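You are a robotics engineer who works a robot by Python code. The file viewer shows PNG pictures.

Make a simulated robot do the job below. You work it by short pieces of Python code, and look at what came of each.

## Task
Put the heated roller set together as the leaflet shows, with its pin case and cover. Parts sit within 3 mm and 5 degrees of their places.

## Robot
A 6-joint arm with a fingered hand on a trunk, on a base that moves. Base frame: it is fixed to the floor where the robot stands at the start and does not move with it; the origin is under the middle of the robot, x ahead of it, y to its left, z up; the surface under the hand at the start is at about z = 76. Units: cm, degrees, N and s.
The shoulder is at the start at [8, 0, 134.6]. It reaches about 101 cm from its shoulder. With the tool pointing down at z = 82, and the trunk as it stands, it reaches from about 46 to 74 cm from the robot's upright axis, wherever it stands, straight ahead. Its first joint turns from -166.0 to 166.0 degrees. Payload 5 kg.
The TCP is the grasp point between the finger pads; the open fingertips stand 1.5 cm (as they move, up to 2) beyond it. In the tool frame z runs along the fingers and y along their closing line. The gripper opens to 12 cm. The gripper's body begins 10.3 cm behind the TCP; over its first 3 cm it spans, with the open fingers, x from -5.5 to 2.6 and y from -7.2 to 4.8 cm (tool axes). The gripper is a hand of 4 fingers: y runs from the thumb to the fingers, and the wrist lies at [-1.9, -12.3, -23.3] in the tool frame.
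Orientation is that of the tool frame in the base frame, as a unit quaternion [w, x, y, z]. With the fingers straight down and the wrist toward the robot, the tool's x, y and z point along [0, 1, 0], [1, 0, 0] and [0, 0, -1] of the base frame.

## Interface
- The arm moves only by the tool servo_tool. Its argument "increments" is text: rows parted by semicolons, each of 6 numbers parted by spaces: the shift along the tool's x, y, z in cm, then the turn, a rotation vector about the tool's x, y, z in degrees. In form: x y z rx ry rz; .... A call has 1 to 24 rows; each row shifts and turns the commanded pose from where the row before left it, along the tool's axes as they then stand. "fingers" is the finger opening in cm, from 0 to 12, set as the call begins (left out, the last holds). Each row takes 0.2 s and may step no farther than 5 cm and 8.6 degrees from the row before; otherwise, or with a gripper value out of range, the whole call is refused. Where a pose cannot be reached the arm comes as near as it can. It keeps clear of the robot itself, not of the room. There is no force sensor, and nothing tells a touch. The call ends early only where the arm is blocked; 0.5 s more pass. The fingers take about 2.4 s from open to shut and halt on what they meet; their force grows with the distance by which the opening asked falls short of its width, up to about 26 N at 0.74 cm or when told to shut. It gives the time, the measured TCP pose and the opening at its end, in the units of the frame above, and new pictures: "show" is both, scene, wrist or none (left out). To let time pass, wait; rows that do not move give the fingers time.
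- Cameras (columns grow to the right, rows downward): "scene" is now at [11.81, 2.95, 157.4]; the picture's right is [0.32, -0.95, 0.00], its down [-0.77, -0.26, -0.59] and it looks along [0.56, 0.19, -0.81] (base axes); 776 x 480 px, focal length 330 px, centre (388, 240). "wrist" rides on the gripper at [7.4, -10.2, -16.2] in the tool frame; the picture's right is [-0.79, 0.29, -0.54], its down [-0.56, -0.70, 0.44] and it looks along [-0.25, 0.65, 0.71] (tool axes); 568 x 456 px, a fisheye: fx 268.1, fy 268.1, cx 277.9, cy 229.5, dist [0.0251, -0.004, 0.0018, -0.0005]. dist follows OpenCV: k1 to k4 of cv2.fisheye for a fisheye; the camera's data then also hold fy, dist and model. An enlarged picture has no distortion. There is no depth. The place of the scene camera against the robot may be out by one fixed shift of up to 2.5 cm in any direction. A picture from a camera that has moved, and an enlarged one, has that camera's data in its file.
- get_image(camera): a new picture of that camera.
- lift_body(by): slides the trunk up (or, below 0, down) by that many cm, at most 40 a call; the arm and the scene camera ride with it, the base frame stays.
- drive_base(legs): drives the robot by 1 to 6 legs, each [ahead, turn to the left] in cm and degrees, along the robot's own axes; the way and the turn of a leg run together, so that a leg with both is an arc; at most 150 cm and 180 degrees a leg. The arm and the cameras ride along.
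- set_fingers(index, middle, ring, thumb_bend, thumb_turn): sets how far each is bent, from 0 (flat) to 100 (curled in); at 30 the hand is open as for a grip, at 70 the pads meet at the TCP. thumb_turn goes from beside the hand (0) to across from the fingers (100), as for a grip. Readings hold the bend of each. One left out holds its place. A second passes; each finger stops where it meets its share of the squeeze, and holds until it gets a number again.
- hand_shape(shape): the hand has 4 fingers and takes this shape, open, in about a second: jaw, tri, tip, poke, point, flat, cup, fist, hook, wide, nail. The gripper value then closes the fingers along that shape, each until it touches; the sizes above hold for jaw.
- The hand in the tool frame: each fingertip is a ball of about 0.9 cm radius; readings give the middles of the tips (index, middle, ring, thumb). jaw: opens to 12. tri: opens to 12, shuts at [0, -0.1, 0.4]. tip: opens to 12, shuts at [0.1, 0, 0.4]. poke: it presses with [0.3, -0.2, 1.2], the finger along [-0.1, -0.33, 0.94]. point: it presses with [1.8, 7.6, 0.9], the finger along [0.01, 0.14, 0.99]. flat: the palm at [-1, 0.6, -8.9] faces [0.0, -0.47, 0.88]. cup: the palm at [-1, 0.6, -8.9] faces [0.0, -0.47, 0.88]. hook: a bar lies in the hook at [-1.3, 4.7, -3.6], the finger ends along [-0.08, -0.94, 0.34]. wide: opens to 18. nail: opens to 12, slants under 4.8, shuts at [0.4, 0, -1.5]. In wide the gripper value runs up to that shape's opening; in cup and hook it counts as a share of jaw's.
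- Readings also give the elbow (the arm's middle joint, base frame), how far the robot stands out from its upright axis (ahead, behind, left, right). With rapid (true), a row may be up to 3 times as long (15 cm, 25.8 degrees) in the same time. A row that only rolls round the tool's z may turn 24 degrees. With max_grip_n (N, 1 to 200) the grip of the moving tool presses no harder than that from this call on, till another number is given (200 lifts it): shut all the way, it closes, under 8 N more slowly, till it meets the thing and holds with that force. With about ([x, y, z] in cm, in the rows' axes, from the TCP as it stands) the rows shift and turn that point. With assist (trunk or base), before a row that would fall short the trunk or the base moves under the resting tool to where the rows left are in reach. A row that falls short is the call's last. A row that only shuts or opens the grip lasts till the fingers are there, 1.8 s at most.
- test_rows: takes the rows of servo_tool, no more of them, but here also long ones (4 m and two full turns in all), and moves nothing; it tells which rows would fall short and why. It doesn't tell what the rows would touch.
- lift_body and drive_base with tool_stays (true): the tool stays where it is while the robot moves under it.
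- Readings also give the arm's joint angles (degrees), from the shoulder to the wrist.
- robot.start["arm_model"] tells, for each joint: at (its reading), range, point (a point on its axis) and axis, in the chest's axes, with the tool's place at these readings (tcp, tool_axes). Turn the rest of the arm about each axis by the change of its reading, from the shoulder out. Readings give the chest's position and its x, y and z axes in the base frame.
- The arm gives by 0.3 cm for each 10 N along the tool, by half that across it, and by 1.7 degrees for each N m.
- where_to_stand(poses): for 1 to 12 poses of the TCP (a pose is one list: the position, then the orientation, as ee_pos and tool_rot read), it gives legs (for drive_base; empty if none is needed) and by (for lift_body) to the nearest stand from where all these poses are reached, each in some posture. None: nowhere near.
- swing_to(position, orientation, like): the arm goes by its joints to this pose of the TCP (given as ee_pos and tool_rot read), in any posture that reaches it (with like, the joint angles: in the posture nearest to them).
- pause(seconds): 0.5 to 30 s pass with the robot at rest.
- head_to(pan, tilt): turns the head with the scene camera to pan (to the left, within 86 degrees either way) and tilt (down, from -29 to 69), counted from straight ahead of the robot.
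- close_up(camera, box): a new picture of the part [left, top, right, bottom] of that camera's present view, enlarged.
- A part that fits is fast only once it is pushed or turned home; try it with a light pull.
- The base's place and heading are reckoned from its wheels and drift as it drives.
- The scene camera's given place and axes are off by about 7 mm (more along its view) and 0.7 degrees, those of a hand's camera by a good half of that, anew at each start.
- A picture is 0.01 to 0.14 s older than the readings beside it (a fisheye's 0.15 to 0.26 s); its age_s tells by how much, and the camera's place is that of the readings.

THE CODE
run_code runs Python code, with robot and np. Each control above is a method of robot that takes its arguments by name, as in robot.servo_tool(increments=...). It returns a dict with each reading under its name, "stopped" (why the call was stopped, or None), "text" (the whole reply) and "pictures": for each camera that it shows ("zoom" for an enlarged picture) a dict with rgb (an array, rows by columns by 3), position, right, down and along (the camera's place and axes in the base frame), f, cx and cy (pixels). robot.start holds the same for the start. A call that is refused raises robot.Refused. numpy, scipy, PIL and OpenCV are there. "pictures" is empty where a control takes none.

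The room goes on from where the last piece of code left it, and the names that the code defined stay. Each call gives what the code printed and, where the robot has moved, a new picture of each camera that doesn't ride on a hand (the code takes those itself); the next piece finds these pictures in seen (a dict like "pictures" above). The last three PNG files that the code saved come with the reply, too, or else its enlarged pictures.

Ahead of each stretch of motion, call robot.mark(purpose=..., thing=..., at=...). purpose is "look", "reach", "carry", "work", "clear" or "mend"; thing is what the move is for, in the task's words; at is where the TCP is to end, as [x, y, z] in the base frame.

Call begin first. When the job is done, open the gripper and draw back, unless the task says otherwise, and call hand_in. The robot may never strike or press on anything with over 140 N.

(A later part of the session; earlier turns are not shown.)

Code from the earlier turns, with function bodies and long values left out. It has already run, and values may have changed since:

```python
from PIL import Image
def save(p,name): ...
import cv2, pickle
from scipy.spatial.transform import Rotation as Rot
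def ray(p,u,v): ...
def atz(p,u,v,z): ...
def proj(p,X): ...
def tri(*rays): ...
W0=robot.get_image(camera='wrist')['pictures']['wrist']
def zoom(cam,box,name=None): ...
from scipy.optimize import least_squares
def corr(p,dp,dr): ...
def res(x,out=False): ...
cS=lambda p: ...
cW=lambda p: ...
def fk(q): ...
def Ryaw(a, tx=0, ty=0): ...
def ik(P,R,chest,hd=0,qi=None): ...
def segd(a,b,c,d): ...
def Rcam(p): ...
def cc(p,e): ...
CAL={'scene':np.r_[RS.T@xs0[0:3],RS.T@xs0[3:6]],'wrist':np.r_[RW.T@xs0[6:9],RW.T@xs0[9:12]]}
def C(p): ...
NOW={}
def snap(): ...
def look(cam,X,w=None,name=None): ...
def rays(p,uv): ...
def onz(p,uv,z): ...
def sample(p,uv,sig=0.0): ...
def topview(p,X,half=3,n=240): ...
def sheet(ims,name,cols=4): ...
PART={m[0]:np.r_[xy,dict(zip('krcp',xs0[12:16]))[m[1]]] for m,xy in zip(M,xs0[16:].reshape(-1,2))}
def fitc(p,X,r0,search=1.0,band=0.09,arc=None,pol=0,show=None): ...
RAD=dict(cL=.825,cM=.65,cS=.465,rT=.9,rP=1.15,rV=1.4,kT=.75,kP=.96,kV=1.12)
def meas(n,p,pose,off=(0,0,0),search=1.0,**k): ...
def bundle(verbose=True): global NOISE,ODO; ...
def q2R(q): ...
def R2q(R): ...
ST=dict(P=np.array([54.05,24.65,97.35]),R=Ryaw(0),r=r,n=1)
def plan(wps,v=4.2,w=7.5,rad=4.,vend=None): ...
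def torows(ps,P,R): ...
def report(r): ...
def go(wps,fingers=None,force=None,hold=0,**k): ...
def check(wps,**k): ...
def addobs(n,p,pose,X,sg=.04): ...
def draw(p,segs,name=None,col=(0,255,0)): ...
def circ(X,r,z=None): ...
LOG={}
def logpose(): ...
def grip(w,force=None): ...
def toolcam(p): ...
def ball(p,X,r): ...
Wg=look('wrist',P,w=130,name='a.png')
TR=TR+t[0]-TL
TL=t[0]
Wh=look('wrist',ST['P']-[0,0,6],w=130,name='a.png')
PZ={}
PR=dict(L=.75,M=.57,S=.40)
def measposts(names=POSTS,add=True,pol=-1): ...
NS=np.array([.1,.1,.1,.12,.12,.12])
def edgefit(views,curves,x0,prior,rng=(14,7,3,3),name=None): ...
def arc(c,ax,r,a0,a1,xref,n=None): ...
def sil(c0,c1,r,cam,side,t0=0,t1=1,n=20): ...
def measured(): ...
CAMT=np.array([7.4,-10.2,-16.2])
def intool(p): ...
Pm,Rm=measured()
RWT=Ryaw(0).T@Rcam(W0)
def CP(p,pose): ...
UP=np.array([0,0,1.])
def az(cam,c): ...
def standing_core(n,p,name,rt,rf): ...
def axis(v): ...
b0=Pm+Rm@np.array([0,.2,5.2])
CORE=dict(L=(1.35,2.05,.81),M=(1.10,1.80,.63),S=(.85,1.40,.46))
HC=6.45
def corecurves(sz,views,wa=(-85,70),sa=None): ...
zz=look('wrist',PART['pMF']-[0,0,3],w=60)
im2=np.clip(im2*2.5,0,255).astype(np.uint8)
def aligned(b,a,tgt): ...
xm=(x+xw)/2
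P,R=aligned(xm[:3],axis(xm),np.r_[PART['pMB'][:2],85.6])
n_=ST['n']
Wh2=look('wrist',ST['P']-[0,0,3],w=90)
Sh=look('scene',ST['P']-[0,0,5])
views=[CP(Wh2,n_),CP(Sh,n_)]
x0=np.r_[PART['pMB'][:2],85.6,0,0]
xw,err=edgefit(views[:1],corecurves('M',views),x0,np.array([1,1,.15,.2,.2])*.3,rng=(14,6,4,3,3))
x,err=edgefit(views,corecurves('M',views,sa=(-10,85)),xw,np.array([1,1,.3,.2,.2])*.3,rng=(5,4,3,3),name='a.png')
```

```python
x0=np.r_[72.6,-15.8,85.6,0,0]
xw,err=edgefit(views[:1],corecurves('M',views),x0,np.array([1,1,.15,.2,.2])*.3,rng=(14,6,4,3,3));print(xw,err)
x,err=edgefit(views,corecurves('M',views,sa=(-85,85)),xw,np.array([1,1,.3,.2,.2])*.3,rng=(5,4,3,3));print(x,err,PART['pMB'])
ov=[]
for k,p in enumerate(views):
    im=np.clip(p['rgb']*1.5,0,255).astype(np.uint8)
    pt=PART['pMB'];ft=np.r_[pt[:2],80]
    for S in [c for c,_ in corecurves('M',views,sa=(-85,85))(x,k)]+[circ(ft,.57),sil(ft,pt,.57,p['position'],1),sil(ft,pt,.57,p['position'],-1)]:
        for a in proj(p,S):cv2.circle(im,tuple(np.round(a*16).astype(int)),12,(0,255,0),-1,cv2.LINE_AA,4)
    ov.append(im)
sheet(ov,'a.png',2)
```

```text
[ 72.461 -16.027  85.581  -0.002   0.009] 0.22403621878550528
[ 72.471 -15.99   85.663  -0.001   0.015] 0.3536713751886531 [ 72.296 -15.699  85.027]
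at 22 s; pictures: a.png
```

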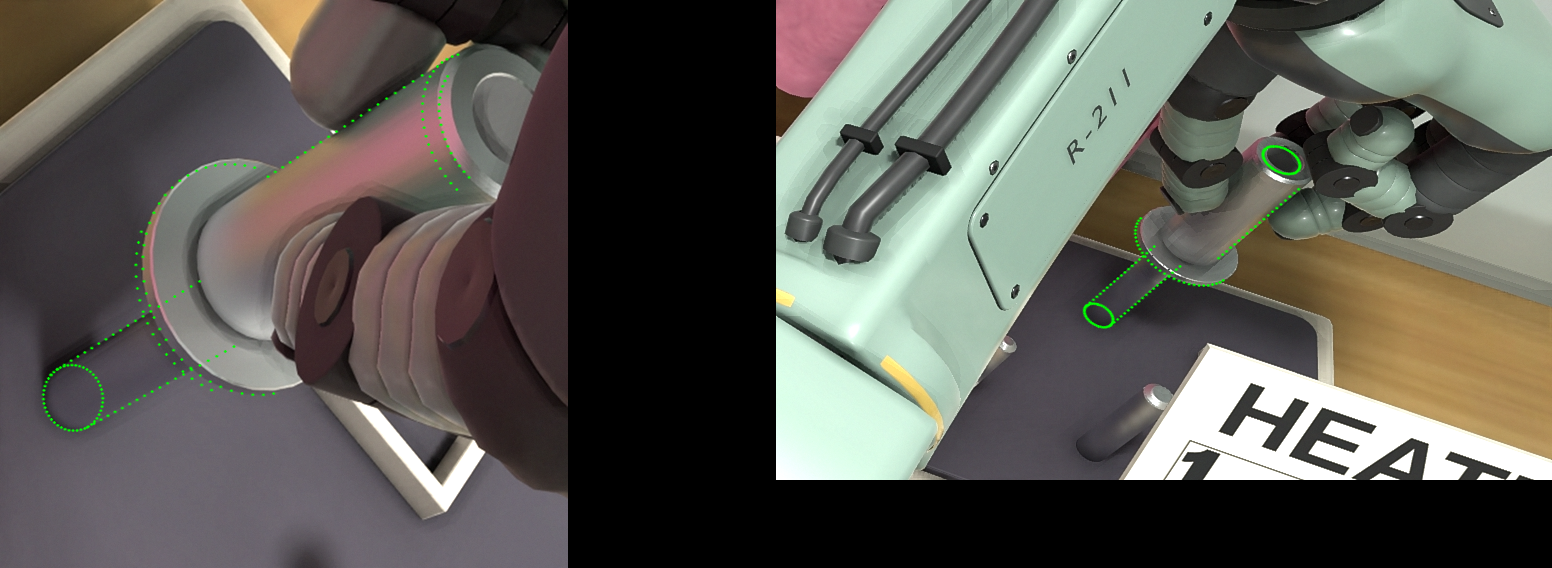

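```python
from scipy.optimize import differential_evolution, minimize
def gradims(p,s):
    b=cv2.GaussianBlur(p['rgb'].astype(np.float32),(0,0),s);gy,gx=np.gradient(b,axis=(0,1))
    return np.stack([(gx*gx).sum(2),(gx*gy).sum(2),(gy*gy).sum(2)],-1)*s*s
def escore(views,G,curves,v):
    tot=0;n=0
    for k,p in enumerate(views):
        cs=[proj(p,c) for c,_ in curves(v,k)];t=np.concatenate([np.gradient(u,axis=0) for u in cs]);uv=np.concatenate(cs)
        t/=np.linalg.norm(t,axis=1)[:,None]
        g=cv2.remap(G[k],uv[None,:,0].astype(np.float32),uv[None,:,1].astype(np.float32),cv2.INTER_LINEAR)[0]
        m=np.sqrt(np.maximum(g[:,0]*t[:,1]**2-2*g[:,1]*t[:,0]*t[:,1]+g[:,2]*t[:,0]**2,0))
        tot+=np.log1p(m/2.).sum();n+=len(m)
    return tot/n
def gfit(views,curves,x0,span,prior=None,name=None,extra=None,gain=1.4,seed=0):
    x0=np.array(x0,float);span=np.array(span,float);pr=span if prior is None else np.array(prior)
    G=[gradims(p,2.0 if p['cam']=='wrist' else 1.3) for p in views]
    f=lambda v:-escore(views,G,curves,v)+.02*(((v-x0)/pr)**2).sum()
    s=differential_evolution(f,list(zip(x0-span,x0+span)),popsize=14,maxiter=70,tol=1e-4,seed=seed,polish=False,x0=x0)
    G=[gradims(p,1.2 if p['cam']=='wrist' else .9) for p in views]
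    s=minimize(f,s.x,method='Nelder-Mead',options=dict(initial_simplex=np.vstack([s.x,s.x+np.diag(span*.04)]),xatol=1e-4,fatol=1e-5,maxiter=600));x=s.x
    if name:overlay(views,lambda k:[c for c,_ in curves(x,k)]+(extra(k) if extra else []),name,gain)
    return x,-s.fun
def overlay(views,cs,name,gain=1.4):
    ov=[]
    for k,p in enumerate(views):
        im=np.clip(p['rgb']*gain,0,255).astype(np.uint8)
        for S in cs(k):
            for a in np.atleast_2d(proj(p,S)):cv2.circle(im,tuple(np.round(a*16).astype(int)),12,(0,255,0),-1,cv2.LINE_AA,4)
        ov.append(im)
    sheet(ov,name,2)
import time;t0=time.time()
postx=lambda n,views:(lambda k:[circ(np.r_[PART[n][:2],PART[n][2]-5],PR[n[1]])])
xw,sc=gfit(views[:1],corecurves('M',views),[72.4,-15.8,85.7,0,0],[.6,.6,.5,.08,.08],name='b.png');print(xw,sc,time.time()-t0)
x,sc=gfit(views,corecurves('M',views,sa=(-85,85)),[72.4,-15.8,85.7,0,0],[.6,.6,.5,.08,.08],name='a.png',extra=postx('pMB',views));print(x,sc,PART['pMB'])
Pm,Rm=measured();print('bottom in tool',Rm.T@(x[:3]-Pm),'top',Rm.T@(x[:3]+axis(x)*HC-Pm), Rm.T@(Wh2['position']-Pm),Rm.T@Rcam(Wh2))
```

```text
[ 72.477 -16.012  85.828  -0.006   0.003] 1.9927494963527859 5.401289701461792
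[ 72.482 -16.014  85.84   -0.007   0.007] 1.9114111644927363 [ 72.296 -15.699  85.027]
bottom in tool [0.065 0.108 4.969] top [-0.273  0.595 -1.454] [  7.373 -10.141 -16.262] [[-0.789 -0.559 -0.253]
 [ 0.286 -0.7    0.654]
 [-0.543  0.444  0.712]]
at 22 s; pictures: b.png, a.png
```

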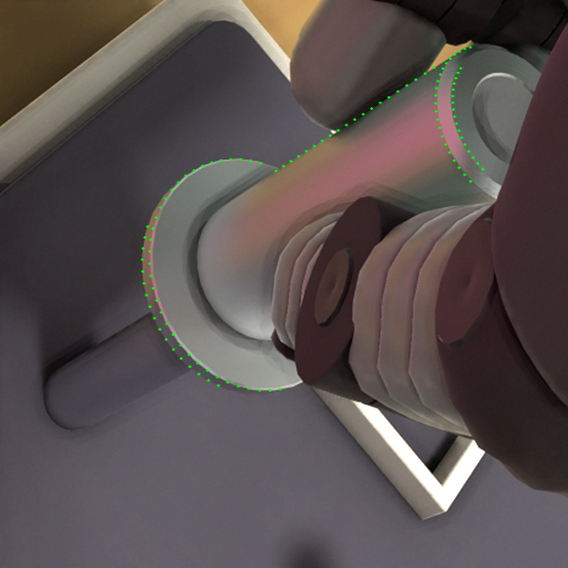

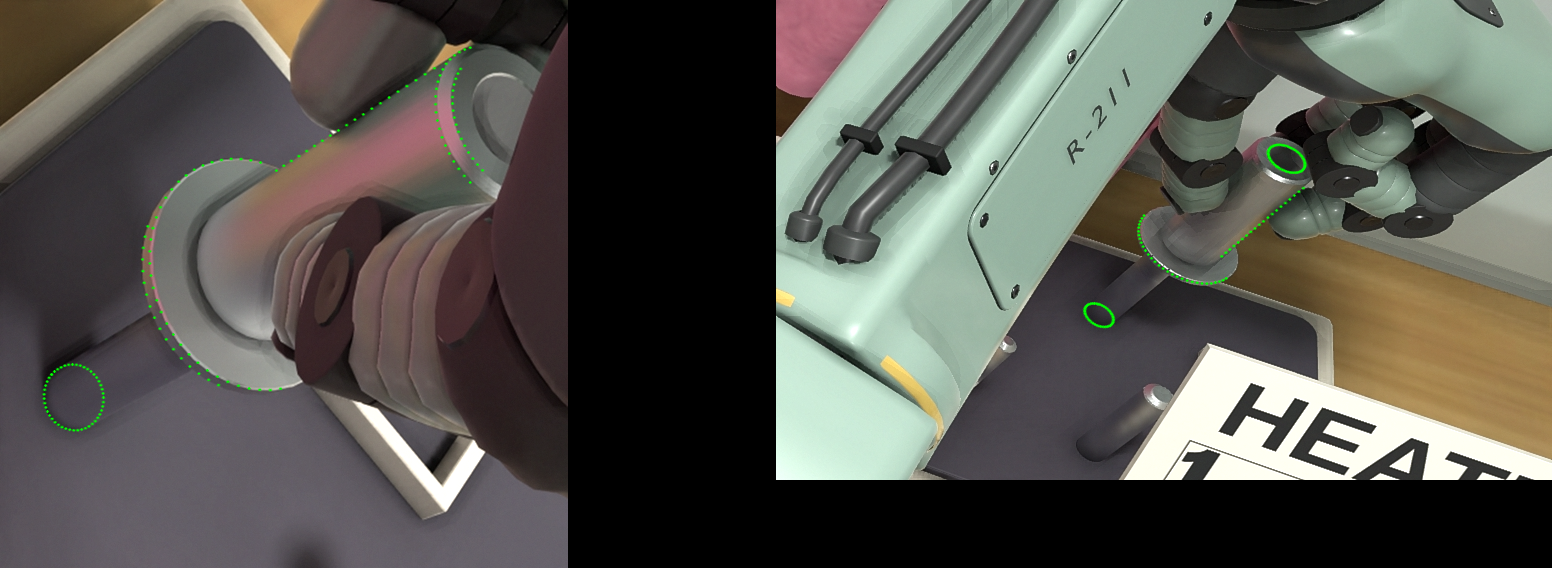

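```python
def rewarp(p,ref):
    s=ref['f']/p['f'];A=np.array([[s,0,ref['cx']-s*p['cx']],[0,s,ref['cy']-s*p['cy']]])
    return cv2.warpAffine(p['rgb'],A,ref['rgb'].shape[1::-1])
a=rewarp(Wh,Wh2).astype(float);b=Wh2['rgb'].astype(float)
sheet([np.clip(np.stack([a.mean(2),b.mean(2),b.mean(2)],-1)*2,0,255).astype(np.uint8)],'a.png')
print(ST['r']['fingertips'],ST['r']['bend'],Wh['f'],Wh2['f'])
```

```text
[[1.13, 1.31, 0.34], [-1.13, 1.58, 0.46], [-3.27, -0.47, -7.84], [0.04, -1.63, 0.28]] [67.0, 65.0, 100.0, 66.0, 100.0] 1021.5 1540.8
at 22 s; pictures: a.png
```

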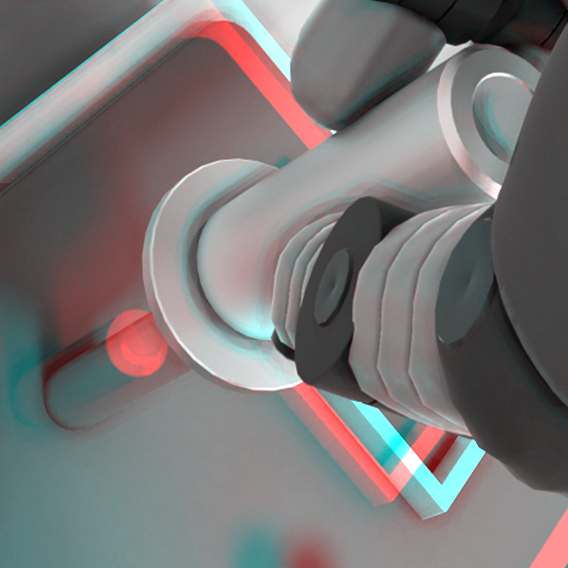

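```python
print(CAL['wrist'],{k:v for k,v in NOISE.items() if k>=6},n_)
vo=[CP(Wh,n_-1)]
xo,sc=gfit(vo,corecurves('M',vo),[72.4,-15.9,88.9,-.027,-.1],[.6,.6,.5,.08,.08],name='a.png');print(xo,sc)
for p,xx in((vo[0],xo),(views[0],xw)):print(Rcam(p).T@(xx[:3]-p['position']))
for k in (n_-1,n_):
    Pc,Rc_,Pr,Rr=LOG[k];p=CP(Wh if k<n_ else Wh2,k);pr=Wh if k<n_ else Wh2
    print(k,Pc,Pr,Rr.T@(pr['position']-Pr),np.degrees(Rot.from_matrix((Rr.T@Rcam(pr)).T@RWT).as_rotvec()))
```

```text
[ 0.147  0.344 -0.16   0.025  0.065  0.104] {6: array([ 0.04 ,  0.045,  0.044, -0.029,  0.105,  0.054]), 7: array([-0.013, -0.043,  0.012,  0.035,  0.014,  0.025])} 7
[ 72.341 -15.781  88.984  -0.028  -0.094] 2.0995585010485582
[-2.987  6.075 23.791]
[-2.993  6.084 23.829]
6 [ 72.252 -15.899  94.   ] [ 72.43 -16.04  93.92] [  7.436 -10.361 -16.336] [ 0.208 -0.081 -0.001]
7 [ 72.355 -15.313  90.734] [ 72.51 -15.46  90.78] [  7.373 -10.141 -16.262] [-0.015 -0.193 -0.15 ]
at 22 s; pictures: a.png
```

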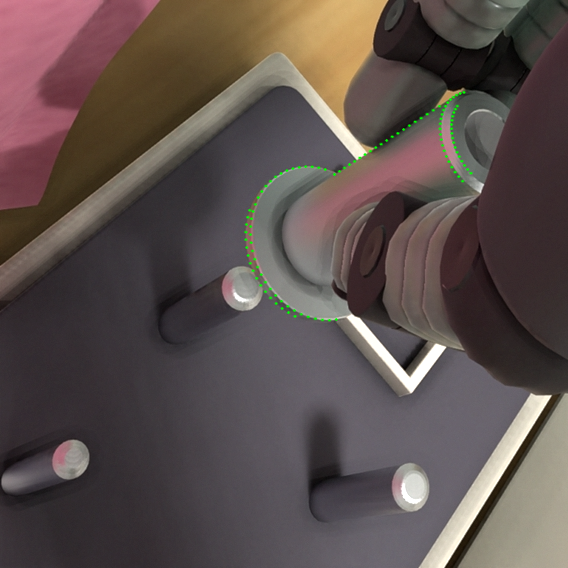

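```python
def incam(p,x): R=Rcam(p);return R.T@(x[:3]-p['position']),R.T@axis(x)
def fromcam(p,h): R=Rcam(p);return p['position']+R@h[0],R@h[1]
def pnp(obs):
    """obs: list of (world point, picture, uv). gives the extra camera correction"""
    def f(e):
        r=list(e/NS)
        for X,p,uv in obs:
            q=cc(p,CAL['wrist']+e);r+=list((proj(q,X)-uv)*((X-q['position'])@q['along'])/q['f']/.02)
        return np.array(r)
    s=least_squares(f,np.zeros(6),loss='soft_l1');NOISE[ST['n']]=s.x;return s.x,np.abs(s.fun[6:]).max()*.02 if obs else 0
def postpnp(names):
    obs=[]
    for n in names:
        zz=look('wrist',PART[n],w=60)
        try:X,rr,e,im=fitc(C(zz),PART[n]-[0,0,.2],PR[n[1]],.6,band=.06,pol=-1)
        except Exception:continue
        if abs(rr/PR[n[1]]-1)<.05 and e<.012:obs.append((PART[n]-[0,0,.2],zz,proj(C(zz),X)))
    e,m=pnp(obs);print('pnp',len(obs),e,round(m,3))
HELD=incam(views[0],xw)
P,R=aligned(xw[:3],axis(xw),np.r_[PART['pMB'][:2],85.25])
go([(P,R)],v=1,w=4);logpose();snap()
postpnp(['pLB','pLF','pSB','pSF','pMF']);b,a=fromcam(CP(NOW['wrist'],ST['n']),HELD);print(b-PART['pMB'],a)
```

```text
t 22.6 at [ 72.31 -15.06  90.14] err [ 0.105 -0.044 -0.019] [0.138 0.086 0.049] w 1.29 chest z 134.59 
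pnp 5 [ 0.018 -0.074 -0.009  0.033  0.027  0.015] 0.01
[-0.094  0.134  0.259] [ 0.005 -0.003  1.   ]
at 23 s; pictures: scene, 186_zoom.png, 187_zoom.png, 188_zoom.png
```

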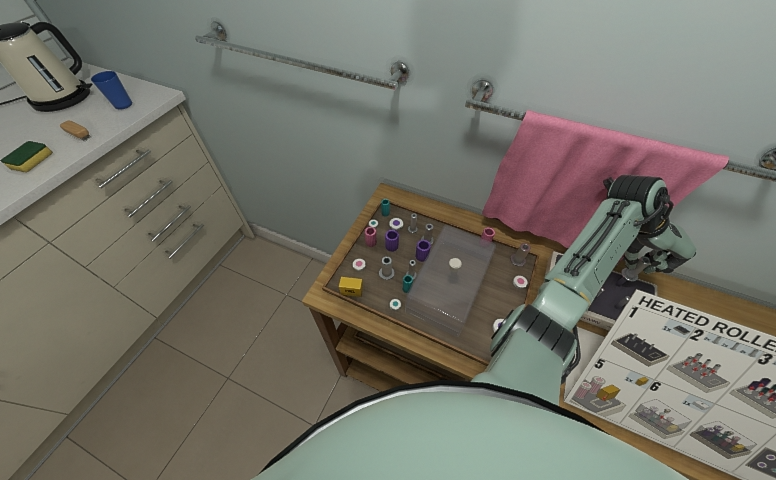

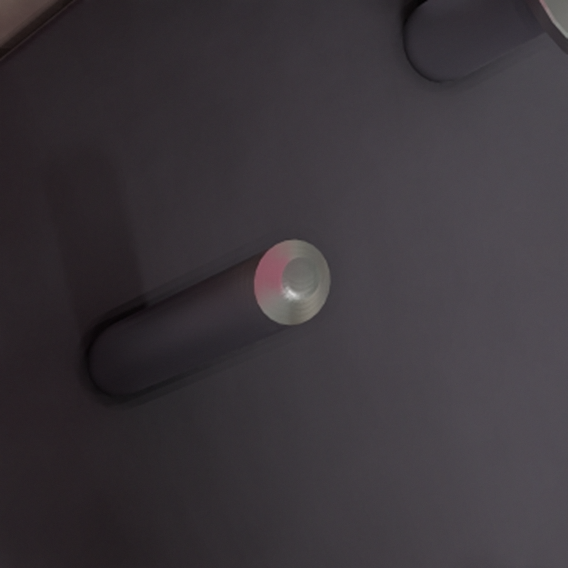

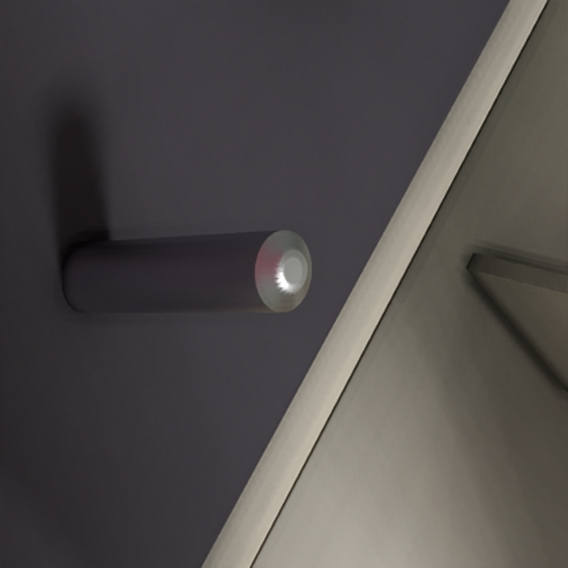

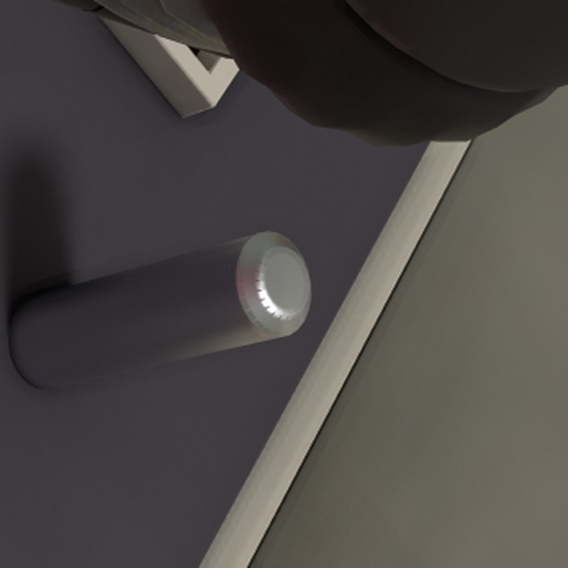

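```python
def slipcheck(ref,name):
    Pm,Rm=measured();z=look('wrist',Pm+Rm@np.array([0,0,3.]),w=90)
    a=rewarp(ref,z).astype(float);b=z['rgb'].astype(float)
    sheet([np.clip(b*1.4,0,255).astype(np.uint8),np.clip(np.stack([a.mean(2),b.mean(2),b.mean(2)],-1)*1.7,0,255).astype(np.uint8)],name);return z
go([(ST['P']+[.05,-.07,-1.8],ST['R'])],v=.8);logpose();snap();z=slipcheck(Wh2,'a.png')
```

```text
t 23.8 at [ 72.14 -15.31  88.45] err [-0.115 -0.224  0.091] [ 0.267 -0.013  0.052] w 1.29 chest z 134.59
at 24 s; pictures: scene, a.png
```

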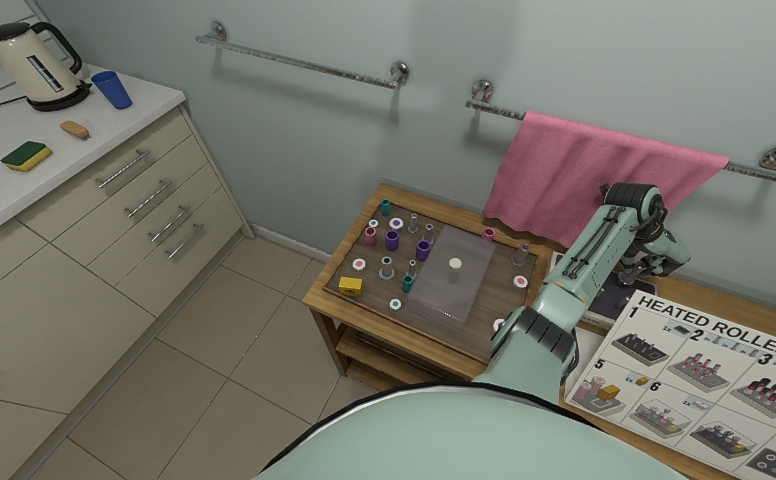

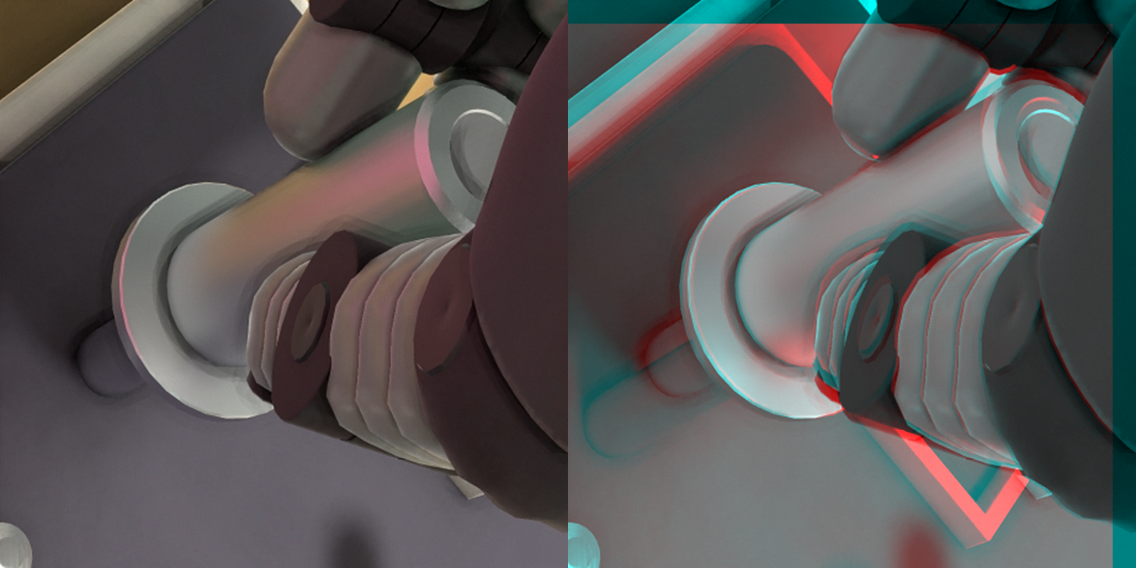

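```python
go([(ST['P']+[0,0,-3.6],ST['R'])],v=1.2);logpose();snap();z=slipcheck(Wh2,'a.png')
robot.mark(purpose='clear',thing='the medium core on its post',at=list(ST['P']+[0,0,6]))
grip(3.6);snap()
z=look('wrist',PART['pMB']-[0,0,2],w=100,name='b.png');z=look('scene',PART['pMB'],name='c.png')
```

```text
t 25.3 at [ 72.23 -15.1   85.02] err [-0.025 -0.014  0.261] [ 0.037 -0.048 -0.056] w 1.37 chest z 134.66 
t 27.0 at [ 72.16 -15.09  84.63] err [-0.095 -0.004 -0.129] [ 0.135  0.081 -0.064] w 3.76 chest z 134.62 
tips [[1.17, 2.67, 0.46], [-1.07, 2.68, 0.43], [-3.24, -0.77, -6.64], [0.03, -2.75, 0.26]]
at 27 s; pictures: scene, a.png, b.png, c.png
```

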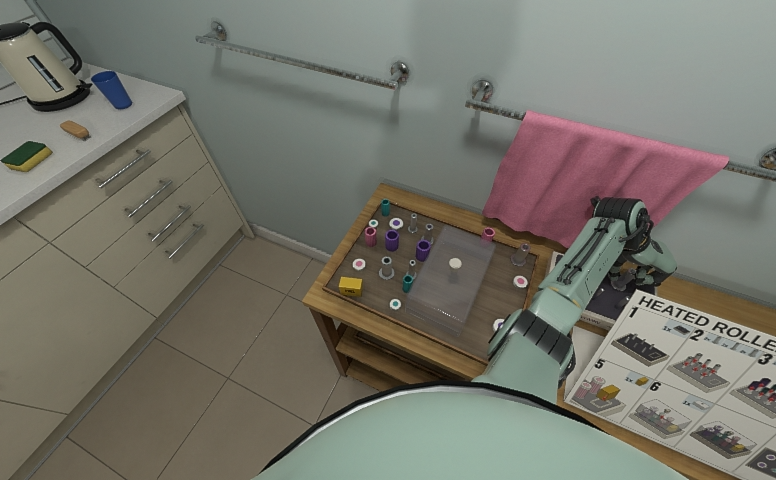

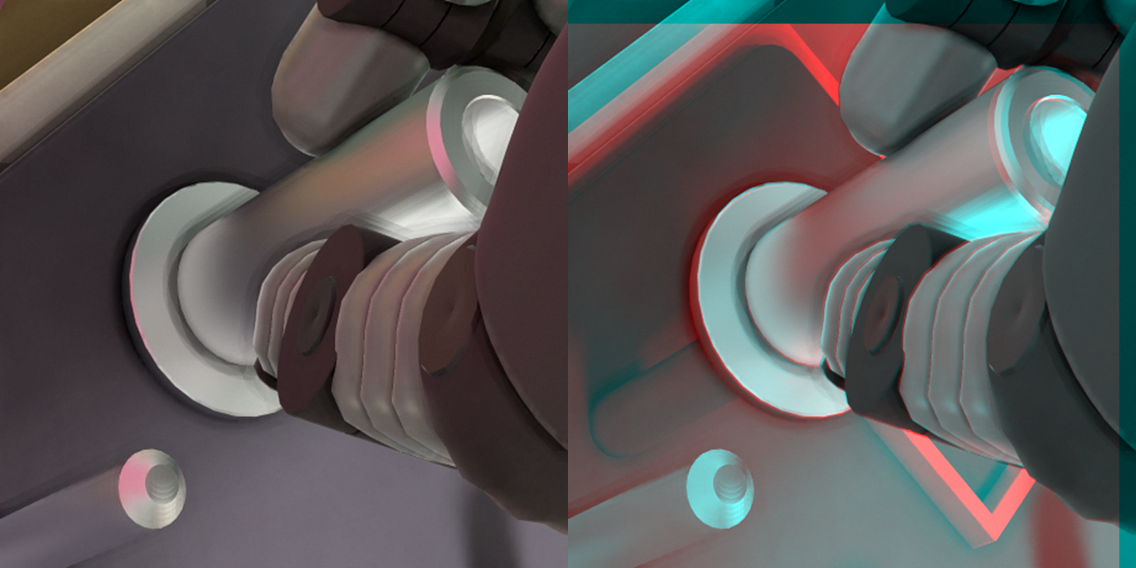

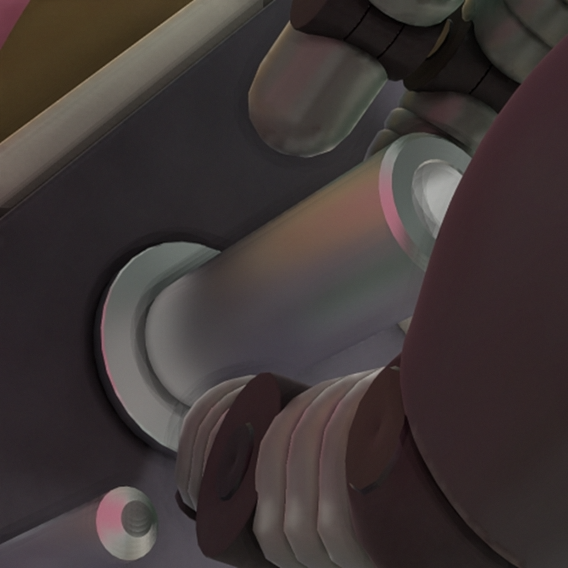

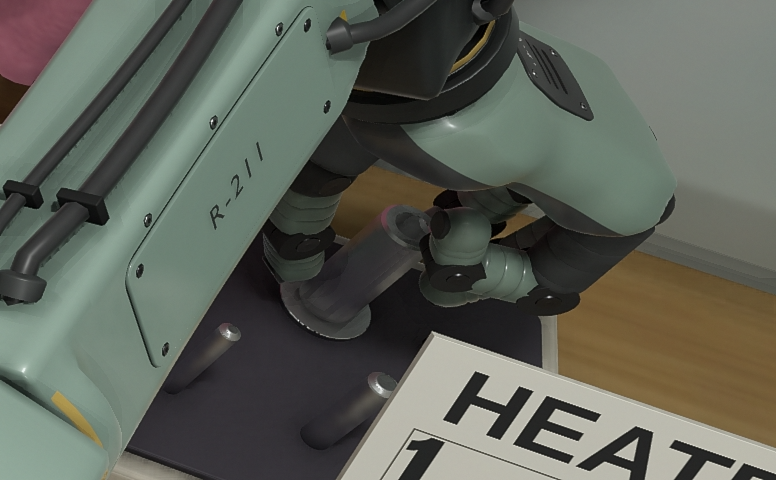

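```python
def toolof(p):
    """tool pose that goes with this (uncorrected or noise-corrected) wrist picture"""
    Rt=Rcam(p)@RWT.T;return np.array(p['position'])-Rt@CAMT,Rt
RWT=Rcam(dict(right=[-0.79,0.29,-0.54],down=[-0.56,-0.70,0.44],along=[-0.25,0.65,0.71]))
Pm,Rm=measured();print(np.degrees(Rot.from_matrix((Ryaw(0).T@Rcam(W0)).T@RWT).as_rotvec()))
RWT=Ryaw(0).T@Rcam(W0);CAMT=Ryaw(0).T@(W0['position']-np.array(robot.start['ee_pos']));print(CAMT)
ct=intool(NOW['wrist']);b,a=fromcam(ct,HELD);print('held in tool',b,a,b+a*(0.4-b[2])/a[2])
def side(p,x0,name):
    ys=np.linspace(-10,10,600);zs=np.linspace(-13,3,480);Y,Zz=np.meshgrid(ys,zs)
    Pw=Pm+np.stack([np.full_like(Y,x0),Y,Zz],-1).reshape(-1,3)@Rm.T
    im=np.clip(sample(p,proj(p,Pw).reshape(480,600,2))*1.5,0,255).astype(np.uint8).copy()
    for y in range(-10,11,2):cv2.line(im,(int((y+10)*30),0),(int((y+10)*30),479),(255,255,0) if y==0 else (0,120,255),1)
    for z_ in range(-12,4,2):cv2.line(im,(0,int((z_+13)*30)),(599,int((z_+13)*30)),(255,255,0) if z_==0 else (0,120,255),1)
    return im
zs=look('scene',Pm+[0,0,4],w=160);zw=look('wrist',Pm+[0,0,3],w=220)
sheet([side(C(zs),0,''),side(C(zw),0,''),side(C(zs),-1.1,''),side(C(zw),1.1,'')],'a.png',2)
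Zcov=look('scene',[62,24,82],w=170,name='b.png')
```

```text
[-0.07  -0.026  0.034]
[  7.39 -10.06 -16.28]
held in tool [0.087 0.101 5.005] [-0.053  0.083 -0.995] [-0.156  0.486  0.4  ]
at 27 s; pictures: a.png, b.png
```

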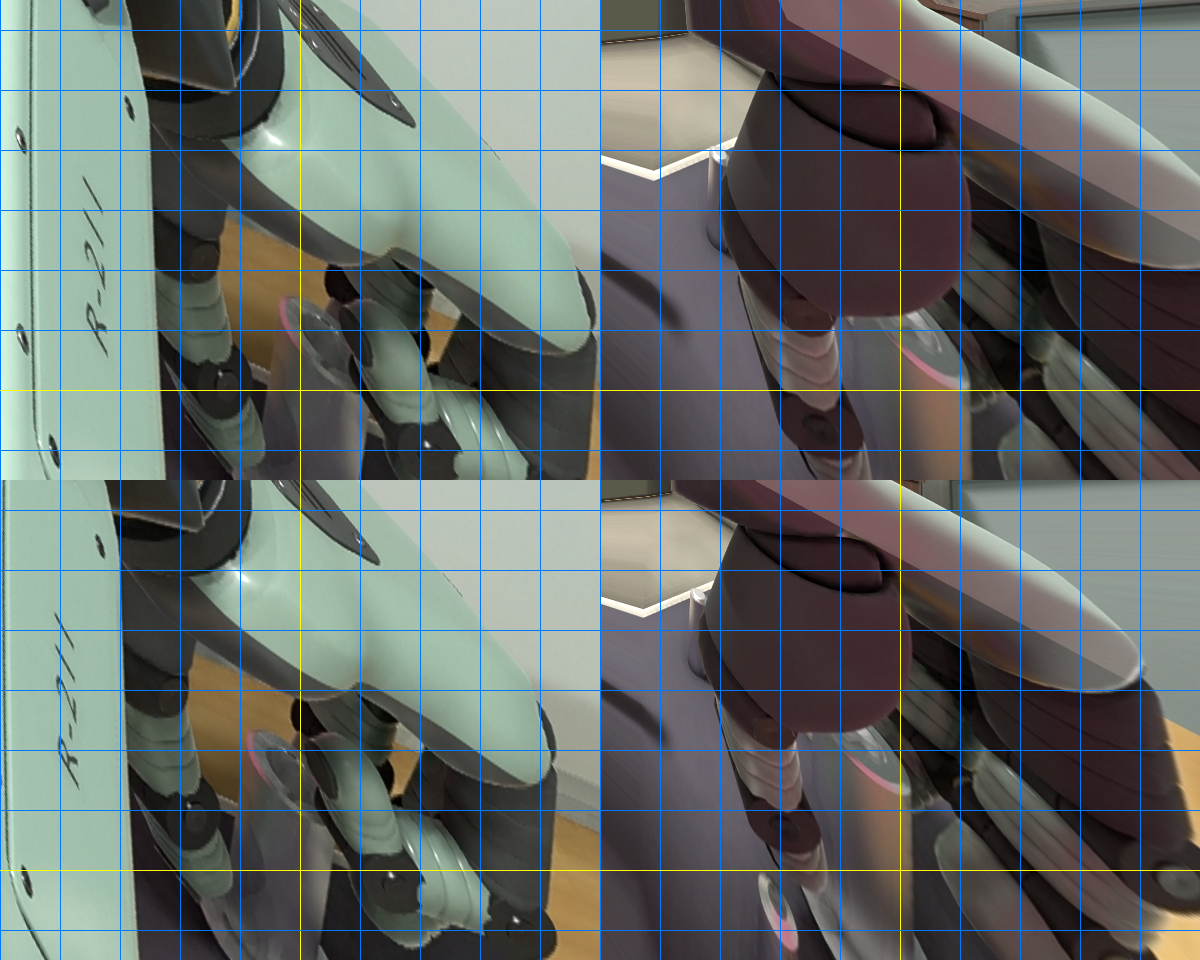

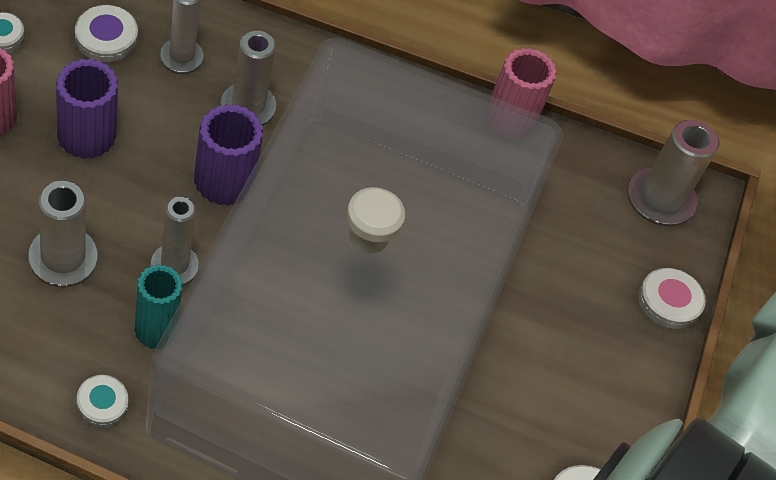

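```python
CAMT=np.array([7.4,-10.15,-16.25])
def onx(p,uv,x0):
    o,d=rays(p,uv);return o+d*((x0-o[0])/d[:,0])[:,None]
tg=intool(Wg)
print('index distal',onx(tg,(260,92),2.0),'thumb distal',onx(tg,(233,350),1.0),'thumb mid',onx(tg,(325,350),1.1))
zw=look('wrist',Pm+Rm@np.array([1,4,-3]),w=130,name='a.png');ZW=intool(zw)
cv=C(Zcov);fl=atz(cv,148,432,76.4);o,d=ray(cv,157,358);t=((fl-o)[:2]@d[:2])/(d[:2]@d[:2]);print(fl,o+t*d)
for z_ in (84,85):print([atz(cv,*uv,z_) for uv in [(330,36),(566,122),(157,358)]])
ct=intool(NOW['wrist']);b,a=fromcam(ct,HELD);print('held in tool',b,a,b+a*(0.4-b[2])/a[2])
```

```text
index distal [[2.    3.155 0.323]] thumb distal [[ 1.    -2.623 -0.853]] thumb mid [[ 1.1   -3.645 -4.245]]
[48.91  34.029 76.4  ] [48.933 33.92  85.551]
[array([73.77 , 30.558, 84.   ]), array([71.968, 16.095, 84.   ]), array([49.699, 34.088, 84.   ])]
[array([72.939, 30.499, 85.   ]), array([71.162, 16.239, 85.   ]), array([49.205, 33.98 , 85.   ])]
held in tool [0.097 0.011 5.035] [-0.053  0.083 -0.995] [-0.148  0.399  0.4  ]
at 27 s; pictures: a.png
```

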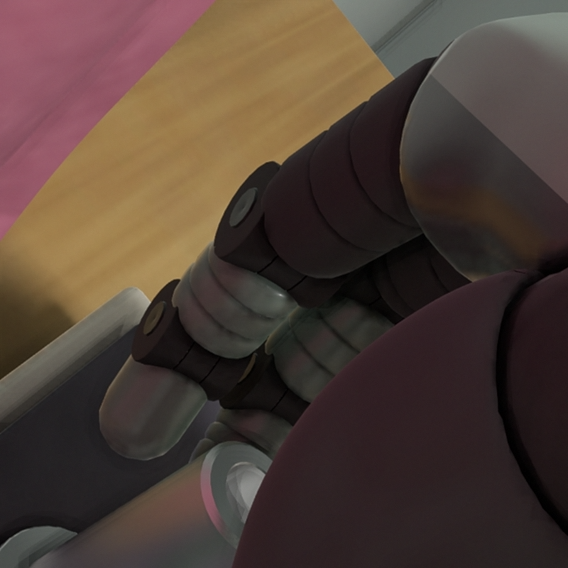

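```python
for x0 in (1.8,2.0,2.2):print(x0,onx(ZW,[(153,318),(243,207)],x0),onx(ZW,(247,365),x0-2.2))
def totool(p,Pm,Rm):
    q=dict(p);q['position']=Rm.T@(p['position']-Pm)
    for k in('right','down','along'):q[k]=Rm.T@p[k]
    return q
Pc,Rc_,Pr,Rr=LOG[7];st=totool(C(Sh),Pr,Rr)
for x0 in (-1.8,-2.0):print('middle finger, closed',onx(st,[(1361-776,225),(1419-776,221)],x0),'thumb',onx(st,[(1213-776,176),(1226-776,105)],x0+1))
print('ring',onx(st,[(1337-776,181),(1419-776,221)],-4.3))
save(Sh,'a.png')
print(ST['r']['fingertips'])
```

```text
1.8 [[ 1.8    5.471  1.2  ]
 [ 1.8    7.094 -1.484]] [[-0.4    5.348  0.548]]
2.0 [[ 2.     4.873  0.544]
 [ 2.     6.435 -2.04 ]] [[-0.2    4.928  0.1  ]]
2.2 [[ 2.2    4.276 -0.112]
 [ 2.2    5.777 -2.595]] [[ 0.     4.509 -0.347]]
middle finger, closed [[-1.8    3.698  0.716]
 [-1.8    5.557  0.394]] thumb [[-0.8   -1.951 -0.974]
 [-0.8   -3.554 -5.404]]
middle finger, closed [[-2.     3.468  0.427]
 [-2.     5.319  0.105]] thumb [[-1.    -2.152 -1.251]
 [-1.    -3.748 -5.662]]
ring [[-4.3   -1.326 -5.603]
 [-4.3    2.587 -3.21 ]]
[[1.17, 2.67, 0.46], [-1.07, 2.68, 0.43], [-3.24, -0.77, -6.64], [0.03, -2.75, 0.26]]
at 27 s; pictures: a.png
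```

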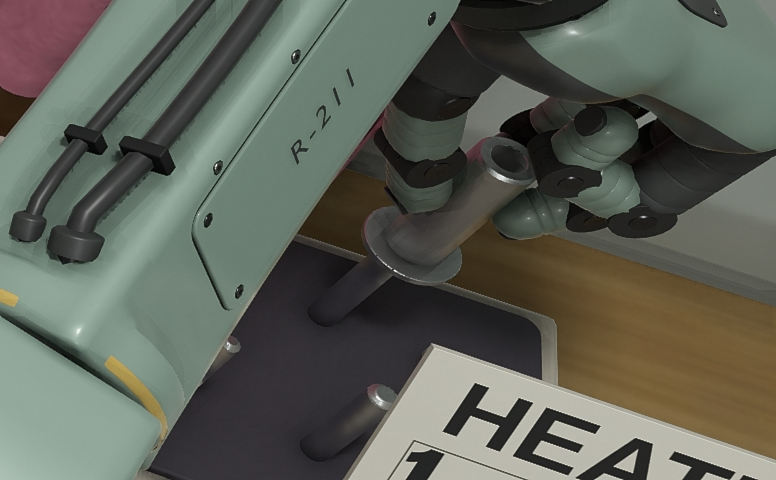

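```python
def handmodel(w):
    ty=w/2+.9;fy=ty;S=[]
    def cap(a,ra,b,rb,n=4,tag=''):
        for t in np.linspace(0,1,n):S.append((*(np.array(a)*(1-t)+np.array(b)*t),ra*(1-t)+rb*t))
    k=np.clip((ty-2)/5,0,1)
    T=(0,-ty,.35);D=(0,-ty-.9+.7*k,-1.3-.3*k);Mi=(0,-3.9-.5*(ty-1.75),-4.8);B=(.5,-4.5,-9.5)
    cap(T,.9,D,1.1);cap(D,1.1,Mi,1.25);cap(Mi,1.4,B,2.)
    for x_ in(1.1,-1.1):
        T=(x_,fy,.5);D=(x_,fy+1.8-1.1*k,-.1-1.2*k);Mi=(x_,fy*.6+4.2-.8*k,-2.5-1.5*k);K=(x_,3.7,-7)
        cap(T,.9,D,1.);cap(D,1.,Mi,1.15);cap(Mi,1.15,K,1.3)
    cap((-3.3,2.8,-3.2),1.15,(-3.3,-.5,-4.3),1.05);cap((-3.3,2.8,-3.2),1.15,(-3.3,3.7,-7),1.3)
    for x_ in(-4.2,-1.5,1.):cap((x_,3,-8),1.8,(x_*.7-.5,-5,-14),2.4,5)
    cap((-1.9,-5,-14),3.8,(-1.9,-12.3,-23.3),5.2,5);cap((7.4,-10.2,-16.2),1.5,(1,-9,-18),1.)
    return np.array(S)
RO=dict(cL=1.35,cM=1.1,cS=.85,rV=1.87,rP=1.58,rT=1.27,kV=2.1,kP=1.8,kT=1.48,pL=.75,pM=.57,pS=.4)
CYL={n:(PART[n][0],PART[n][1],PART[n][2],RO[n[:2]]) for n in PART if n[:2] in RO}
CYL['cM2']=(*PART['pMB'][:2],86.6,1.1)
kn=atz(C(Zcov),376,209,87.9);print('knob',kn);CYL['knob']=(*kn,1.4)
BOX={'cover':(kn[0],kn[1],-8.3,12.5,7.5,85.6),'base':(68.9,-12.0,-5.5,8.3,13.3,80.1),'pins':(49.5,50.7,0,2,3.2,80)}
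def boxd(X,b):
    c,s_=np.cos(np.radians(b[2])),np.sin(np.radians(b[2]));d=X[:,:2]-b[:2]
    q=np.c_[np.abs(d[:,0]*c+d[:,1]*s_)-b[3],np.abs(-d[:,0]*s_+d[:,1]*c)-b[4],X[:,2]-b[5]]
    return np.linalg.norm(np.maximum(q,0),axis=1)+np.minimum(q.max(1),0)
def clear(P,R,w,skip=(),model=None):
    S=handmodel(w) if model is None else model;X=P+S[:,:3]@R.T;r=S[:,3];out={}
    for n,c in CYL.items():
        if n in skip:continue
        q=np.c_[np.hypot(X[:,0]-c[0],X[:,1]-c[1])-c[3],X[:,2]-c[2]]
        out[n]=(np.linalg.norm(np.maximum(q,0),axis=1)+np.minimum(q.max(1),0)-r).min()
    for n,b in BOX.items():
        if n not in skip:out[n]=(boxd(X,np.array(b))-r).min()
    tx=77.6+(X[:,1]+15.5)*.11+np.clip(X[:,2]-81,0,35)*.045
    out['towel']=(np.linalg.norm(np.maximum(np.c_[tx-X[:,0],np.maximum(X[:,1]-22,-17-X[:,1]),80-X[:,2]],0),axis=1)-r+np.minimum(0,tx-X[:,0])*((X[:,1]<22)&(X[:,1]>-17))).min()
    A=TL+np.linspace(0,1,40)[:,None]*(TR-TL);out['leaf']=(np.linalg.norm(X[:,None]-A[None],axis=2).min(1)-r).min()
    k=min(out,key=out.get);return out[k],k
def scan(P,w,skip,angs=range(-100,121,10),tx=0):
    ch=np.array(ST['r']['chest position']);o=[]
    for a in angs:
        R=Ryaw(a,tx);c,k=clear(np.array(P),R,w,skip);q,e,pts=ik(P,R,ch);lf=segd(pts[3],pts[5],TL,TR)-4.5
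        if lf<c:c,k=lf,'arm-leaf'
        if e<.01 and c>-.3:o.append('%d:%.1f %s'%(a,c,k))
    print('  '+' | '.join(o))
print('pick')
for n in ['cL2','cM1','cL1','cS1','cS2']:
    print(n);scan(np.r_[PART[n][:2],82.1],2*RO[n[:2]]+.8,(n,))
print('place')
for n,c in [('pMF','cM'),('pSB','cS'),('pSF','cS'),('pLB','cL'),('pLF','cL')]:
    print(n);scan(np.r_[PART[n][:2],85.8],2*RO[c]+.3,(n,),range(10,121,10))
```

```text
knob [59.861 25.31  87.9  ]
pick
cL2
  -80:0.1 towel | -70:-0.3 towel | 50:0.0 towel | 60:0.7 towel | 70:1.4 towel | 80:0.9 towel
cM1
  -30:0.0 cover | -20:-0.1 cover | -10:-0.2 cover
cL1
  -100:1.5 cS2 | -90:1.6 cS2 | -80:2.0 cS2 | -70:2.1 rT2 | -60:2.1 rT2 | -50:2.3 rT2 | -40:2.1 rV1 | -30:1.8 rV1 | -20:1.8 rV1 | -10:2.0 rV1 | 0:1.8 rV1 | 10:1.8 rV1 | 20:1.9 cS2 | 30:1.8 cS2 | 40:1.1 cS2 | 50:0.4 cS2 | 60:0.1 cS2 | 70:0.2 cS2
cS1
  -100:1.6 cM1 | -90:1.2 cM1 | -80:0.9 cM1 | -70:0.7 cM1 | -60:0.7 cM1 | -50:0.9 cM1 | -40:1.2 cM1 | -30:1.6 cM1 | -20:2.1 cM1 | -10:2.6 cM1 | 0:2.9 cM1 | 10:2.7 cM1 | 20:2.5 cM1 | 30:2.2 cM1 | 40:1.8 cM1 | 50:1.5 cM1 | 60:1.4 cM1 | 70:0.9 cM1 | 80:0.2 cM1
cS2
  
place
pMF
  60:-0.1 leaf | 70:0.6 leaf | 80:1.5 leaf | 90:1.9 pSF | 100:1.9 pSF | 110:1.9 towel | 120:0.7 towel
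pSB
  50:-0.1 towel | 60:0.0 cM2
pSF
  50:0.3 leaf | 60:1.0 leaf | 70:0.6 pMF | 80:0.5 pMF | 90:0.7 pMF | 100:0.7 pMF | 110:0.5 pMF | 120:0.6 pMF
pLB
  50:-0.1 towel | 60:0.5 towel | 70:0.7 pSB | 80:0.5 pSB
pLF
  10:1.0 leaf | 20:1.1 pLB | 30:1.2 pLB | 40:1.6 pLB | 50:1.8 pSF | 60:1.2 pSF | 70:0.7 pSF | 80:0.5 pSF | 90:0.7 pSF | 100:0.7 pSF | 110:0.5 pSF | 120:0.7 pSF
at 27 s; pictures: none, as the robot has not moved
```

```python
GC=np.array([0.,.36])   # where a part's axis should lie in the tool frame, as the hand camera sees it
def grasp_pose(n,a,depth=.4,tx=0,ty=0):
    R=Ryaw(a,tx,ty);c=PART[n]-[0,0,depth+.45];return c-R@np.r_[GC,.45],R
def pathclear(wps,w,skip=(),held=None,**k):
    o=[]
    for p,R in plan(wps,**k):
        c=clear(p,R,w,skip)
        if held is not None:
            c2=clear(p,R,w,skip,held);c=min(c,c2)
        o.append(c)
    print('path clear',[('%.1f'%c,k_) for c,k_ in o if c<1.5][:8],'min %.1f'%min(o)[0])
P,R=grasp_pose('cL2',72);P0=ST['P'].copy()
wp=[(P0+[-.3,0,6],ST['R']),(P+[-.5,0,9],R),(P,R)]
check(wp);pathclear(wp,4.0,('cL2',),rad=4)
robot.mark(purpose='reach',thing='the large core by the towel',at=list(P))
go(wp,fingers=4.0,rad=4);logpose();snap()
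w1=look('wrist',P-[0,0,2],w=100);time.sleep(1.0);snap();w2=look('wrist',P-[0,0,2],w=100)
print(w1['position'],w2['position'],np.abs(rewarp(w1,w2).astype(float)-w2['rgb'])[50:-50,50:-50].mean())
def standfit(n,name='a.png'):
    """a standing core in the hand camera alone; gives its foot, and its axis in the tool frame"""
    z=look('wrist',PART[n]-[0,0,3],w=100);v=[C(z)]
    x,sc=gfit(v,corecurves(n[1],v),np.r_[PART[n][:2],PART[n][2]-HC,0,0],[.6,.6,.4,.004,.004],name=name)
    Pt,Rt=toolof(z);a=Rt.T@UP;b=Rt.T@(x[:3]-Pt);c=b+a*(.45-b[2])/a[2]
    print('stand',x[:3]-PART[n]+[0,0,HC],'score %.2f'%sc,'axis in tool',c,'top z',(b+a*HC)[2].round(2));return c
c=standfit('cL2')
```

```text
rows 11 ik err 0.00 leaflet 13.3 maxstep 5 [  3.  31.   0.  72. -34. -88.  65.]
path clear [('0.5', 'cM2')] min 0.5
t 29.7 at [74.05  8.81 82.24] err [-0.161 -0.076 -0.155] [-0.226 -0.036 -0.168] w 4.07 chest z 134.62 
[77.94 20.87 98.41] [77.94 20.87 98.41] 5.2838334307351404
stand [-0.069  0.25   0.208] score 2.04 axis in tool [0.225 0.184 0.45 ] top z -0.81
at 30 s; pictures: scene, a.png
```

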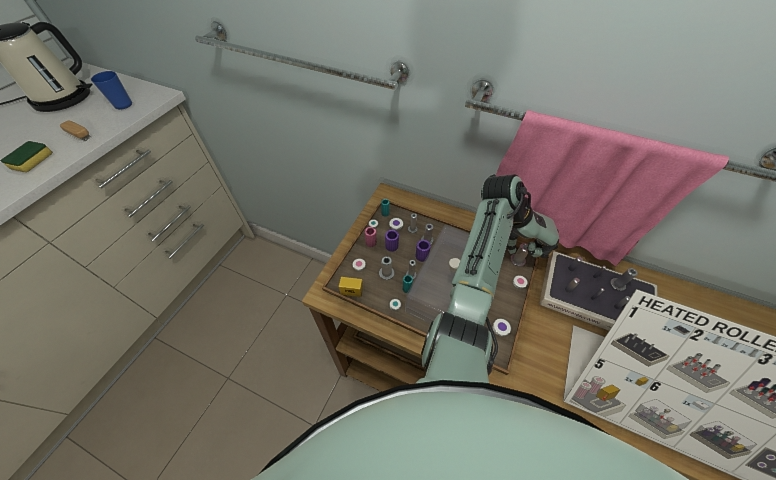

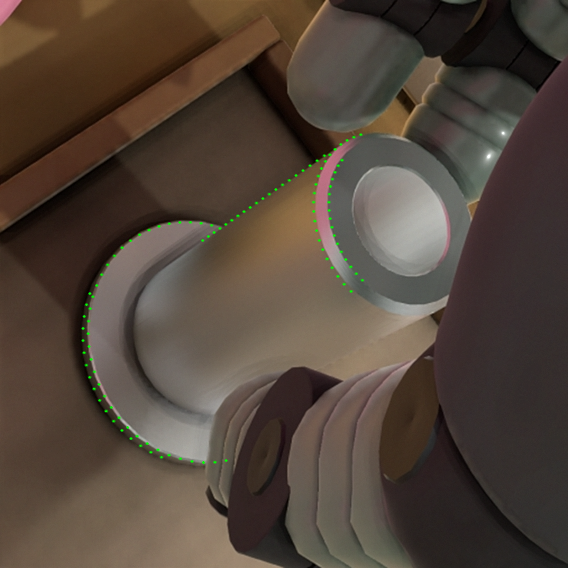

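```python
g=lambda im:cv2.cvtColor(im,cv2.COLOR_RGB2GRAY).astype(np.float32)[150:500,20:220]
print(cv2.phaseCorrelate(g(rewarp(w1,w2)),g(w2['rgb'])))
X,rr,e,im=fitc(C(w2),PART['cL2'],.81,.5,pol=-1);Pt,Rt=toolof(w2);print(X-PART['cL2'],rr,e,Rt.T@(X-Pt),Pt-ST['P'])
ims=[im];meas('kP2',look('wrist',PART['kP2'],w=80),ST['n'],search=.6)
for n in ['rP2','cL2']:meas(n,look('wrist',PART[n],w=80),ST['n'],search=.6) if n=='rP2' else addobs(n,w2,ST['n'],X,.02)
# seated core
PART['dMB']=np.r_[PART['pMB'][:2],86.5];RAD.update(dM=.63,dL=.81,dS=.46)
zs=look('scene',PART['dMB']-[0,0,2],name='b.png');Xs,rr,e,im=fitc(C(zs),PART['dMB'],.63,.6,pol=1);ims.append(im)
o,d=ray(C(zs),*proj(C(zs),Xs));t=((PART['pMB']-o)[:2]@d[:2])/(d[:2]@d[:2]);print('seated top',o+t*d,PART['pMB'])
sheet(ims,'a.png');bundle(False);print(CAL,NOISE[ST['n']])
```

```text
((0.005147727834213356, -0.015440416993811823), 0.9890434921052721)
[-0.115  0.117  0.   ] 0.8159345489390635 0.009828904540807766 [ 0.141  0.299 -0.6  ] [-0.228  0.016 -0.201]
seated top [ 72.296 -15.699  86.453] [ 72.296 -15.699  85.027]
rms 0.75 worst [('cL2', 'w', 12, np.float64(6.5)), ('kP2', 'w', 12, np.float64(6.2)), ('pSB', 's', 1, np.float64(1.9))]
heights {'c': 82.85, 'k': 77.34, 'p': 85.07, 'r': 81.82} [0.336 0.342 0.335 0.338]
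{'scene': array([-0.279,  0.997,  1.854,  0.041, -0.615, -0.458]), 'wrist': array([ 0.133,  0.393, -0.203,  0.012,  0.154, -0.003])} [-0.029 -0.165 -0.13  -0.105  0.581 -0.104]
at 30 s; pictures: b.png, a.png
```

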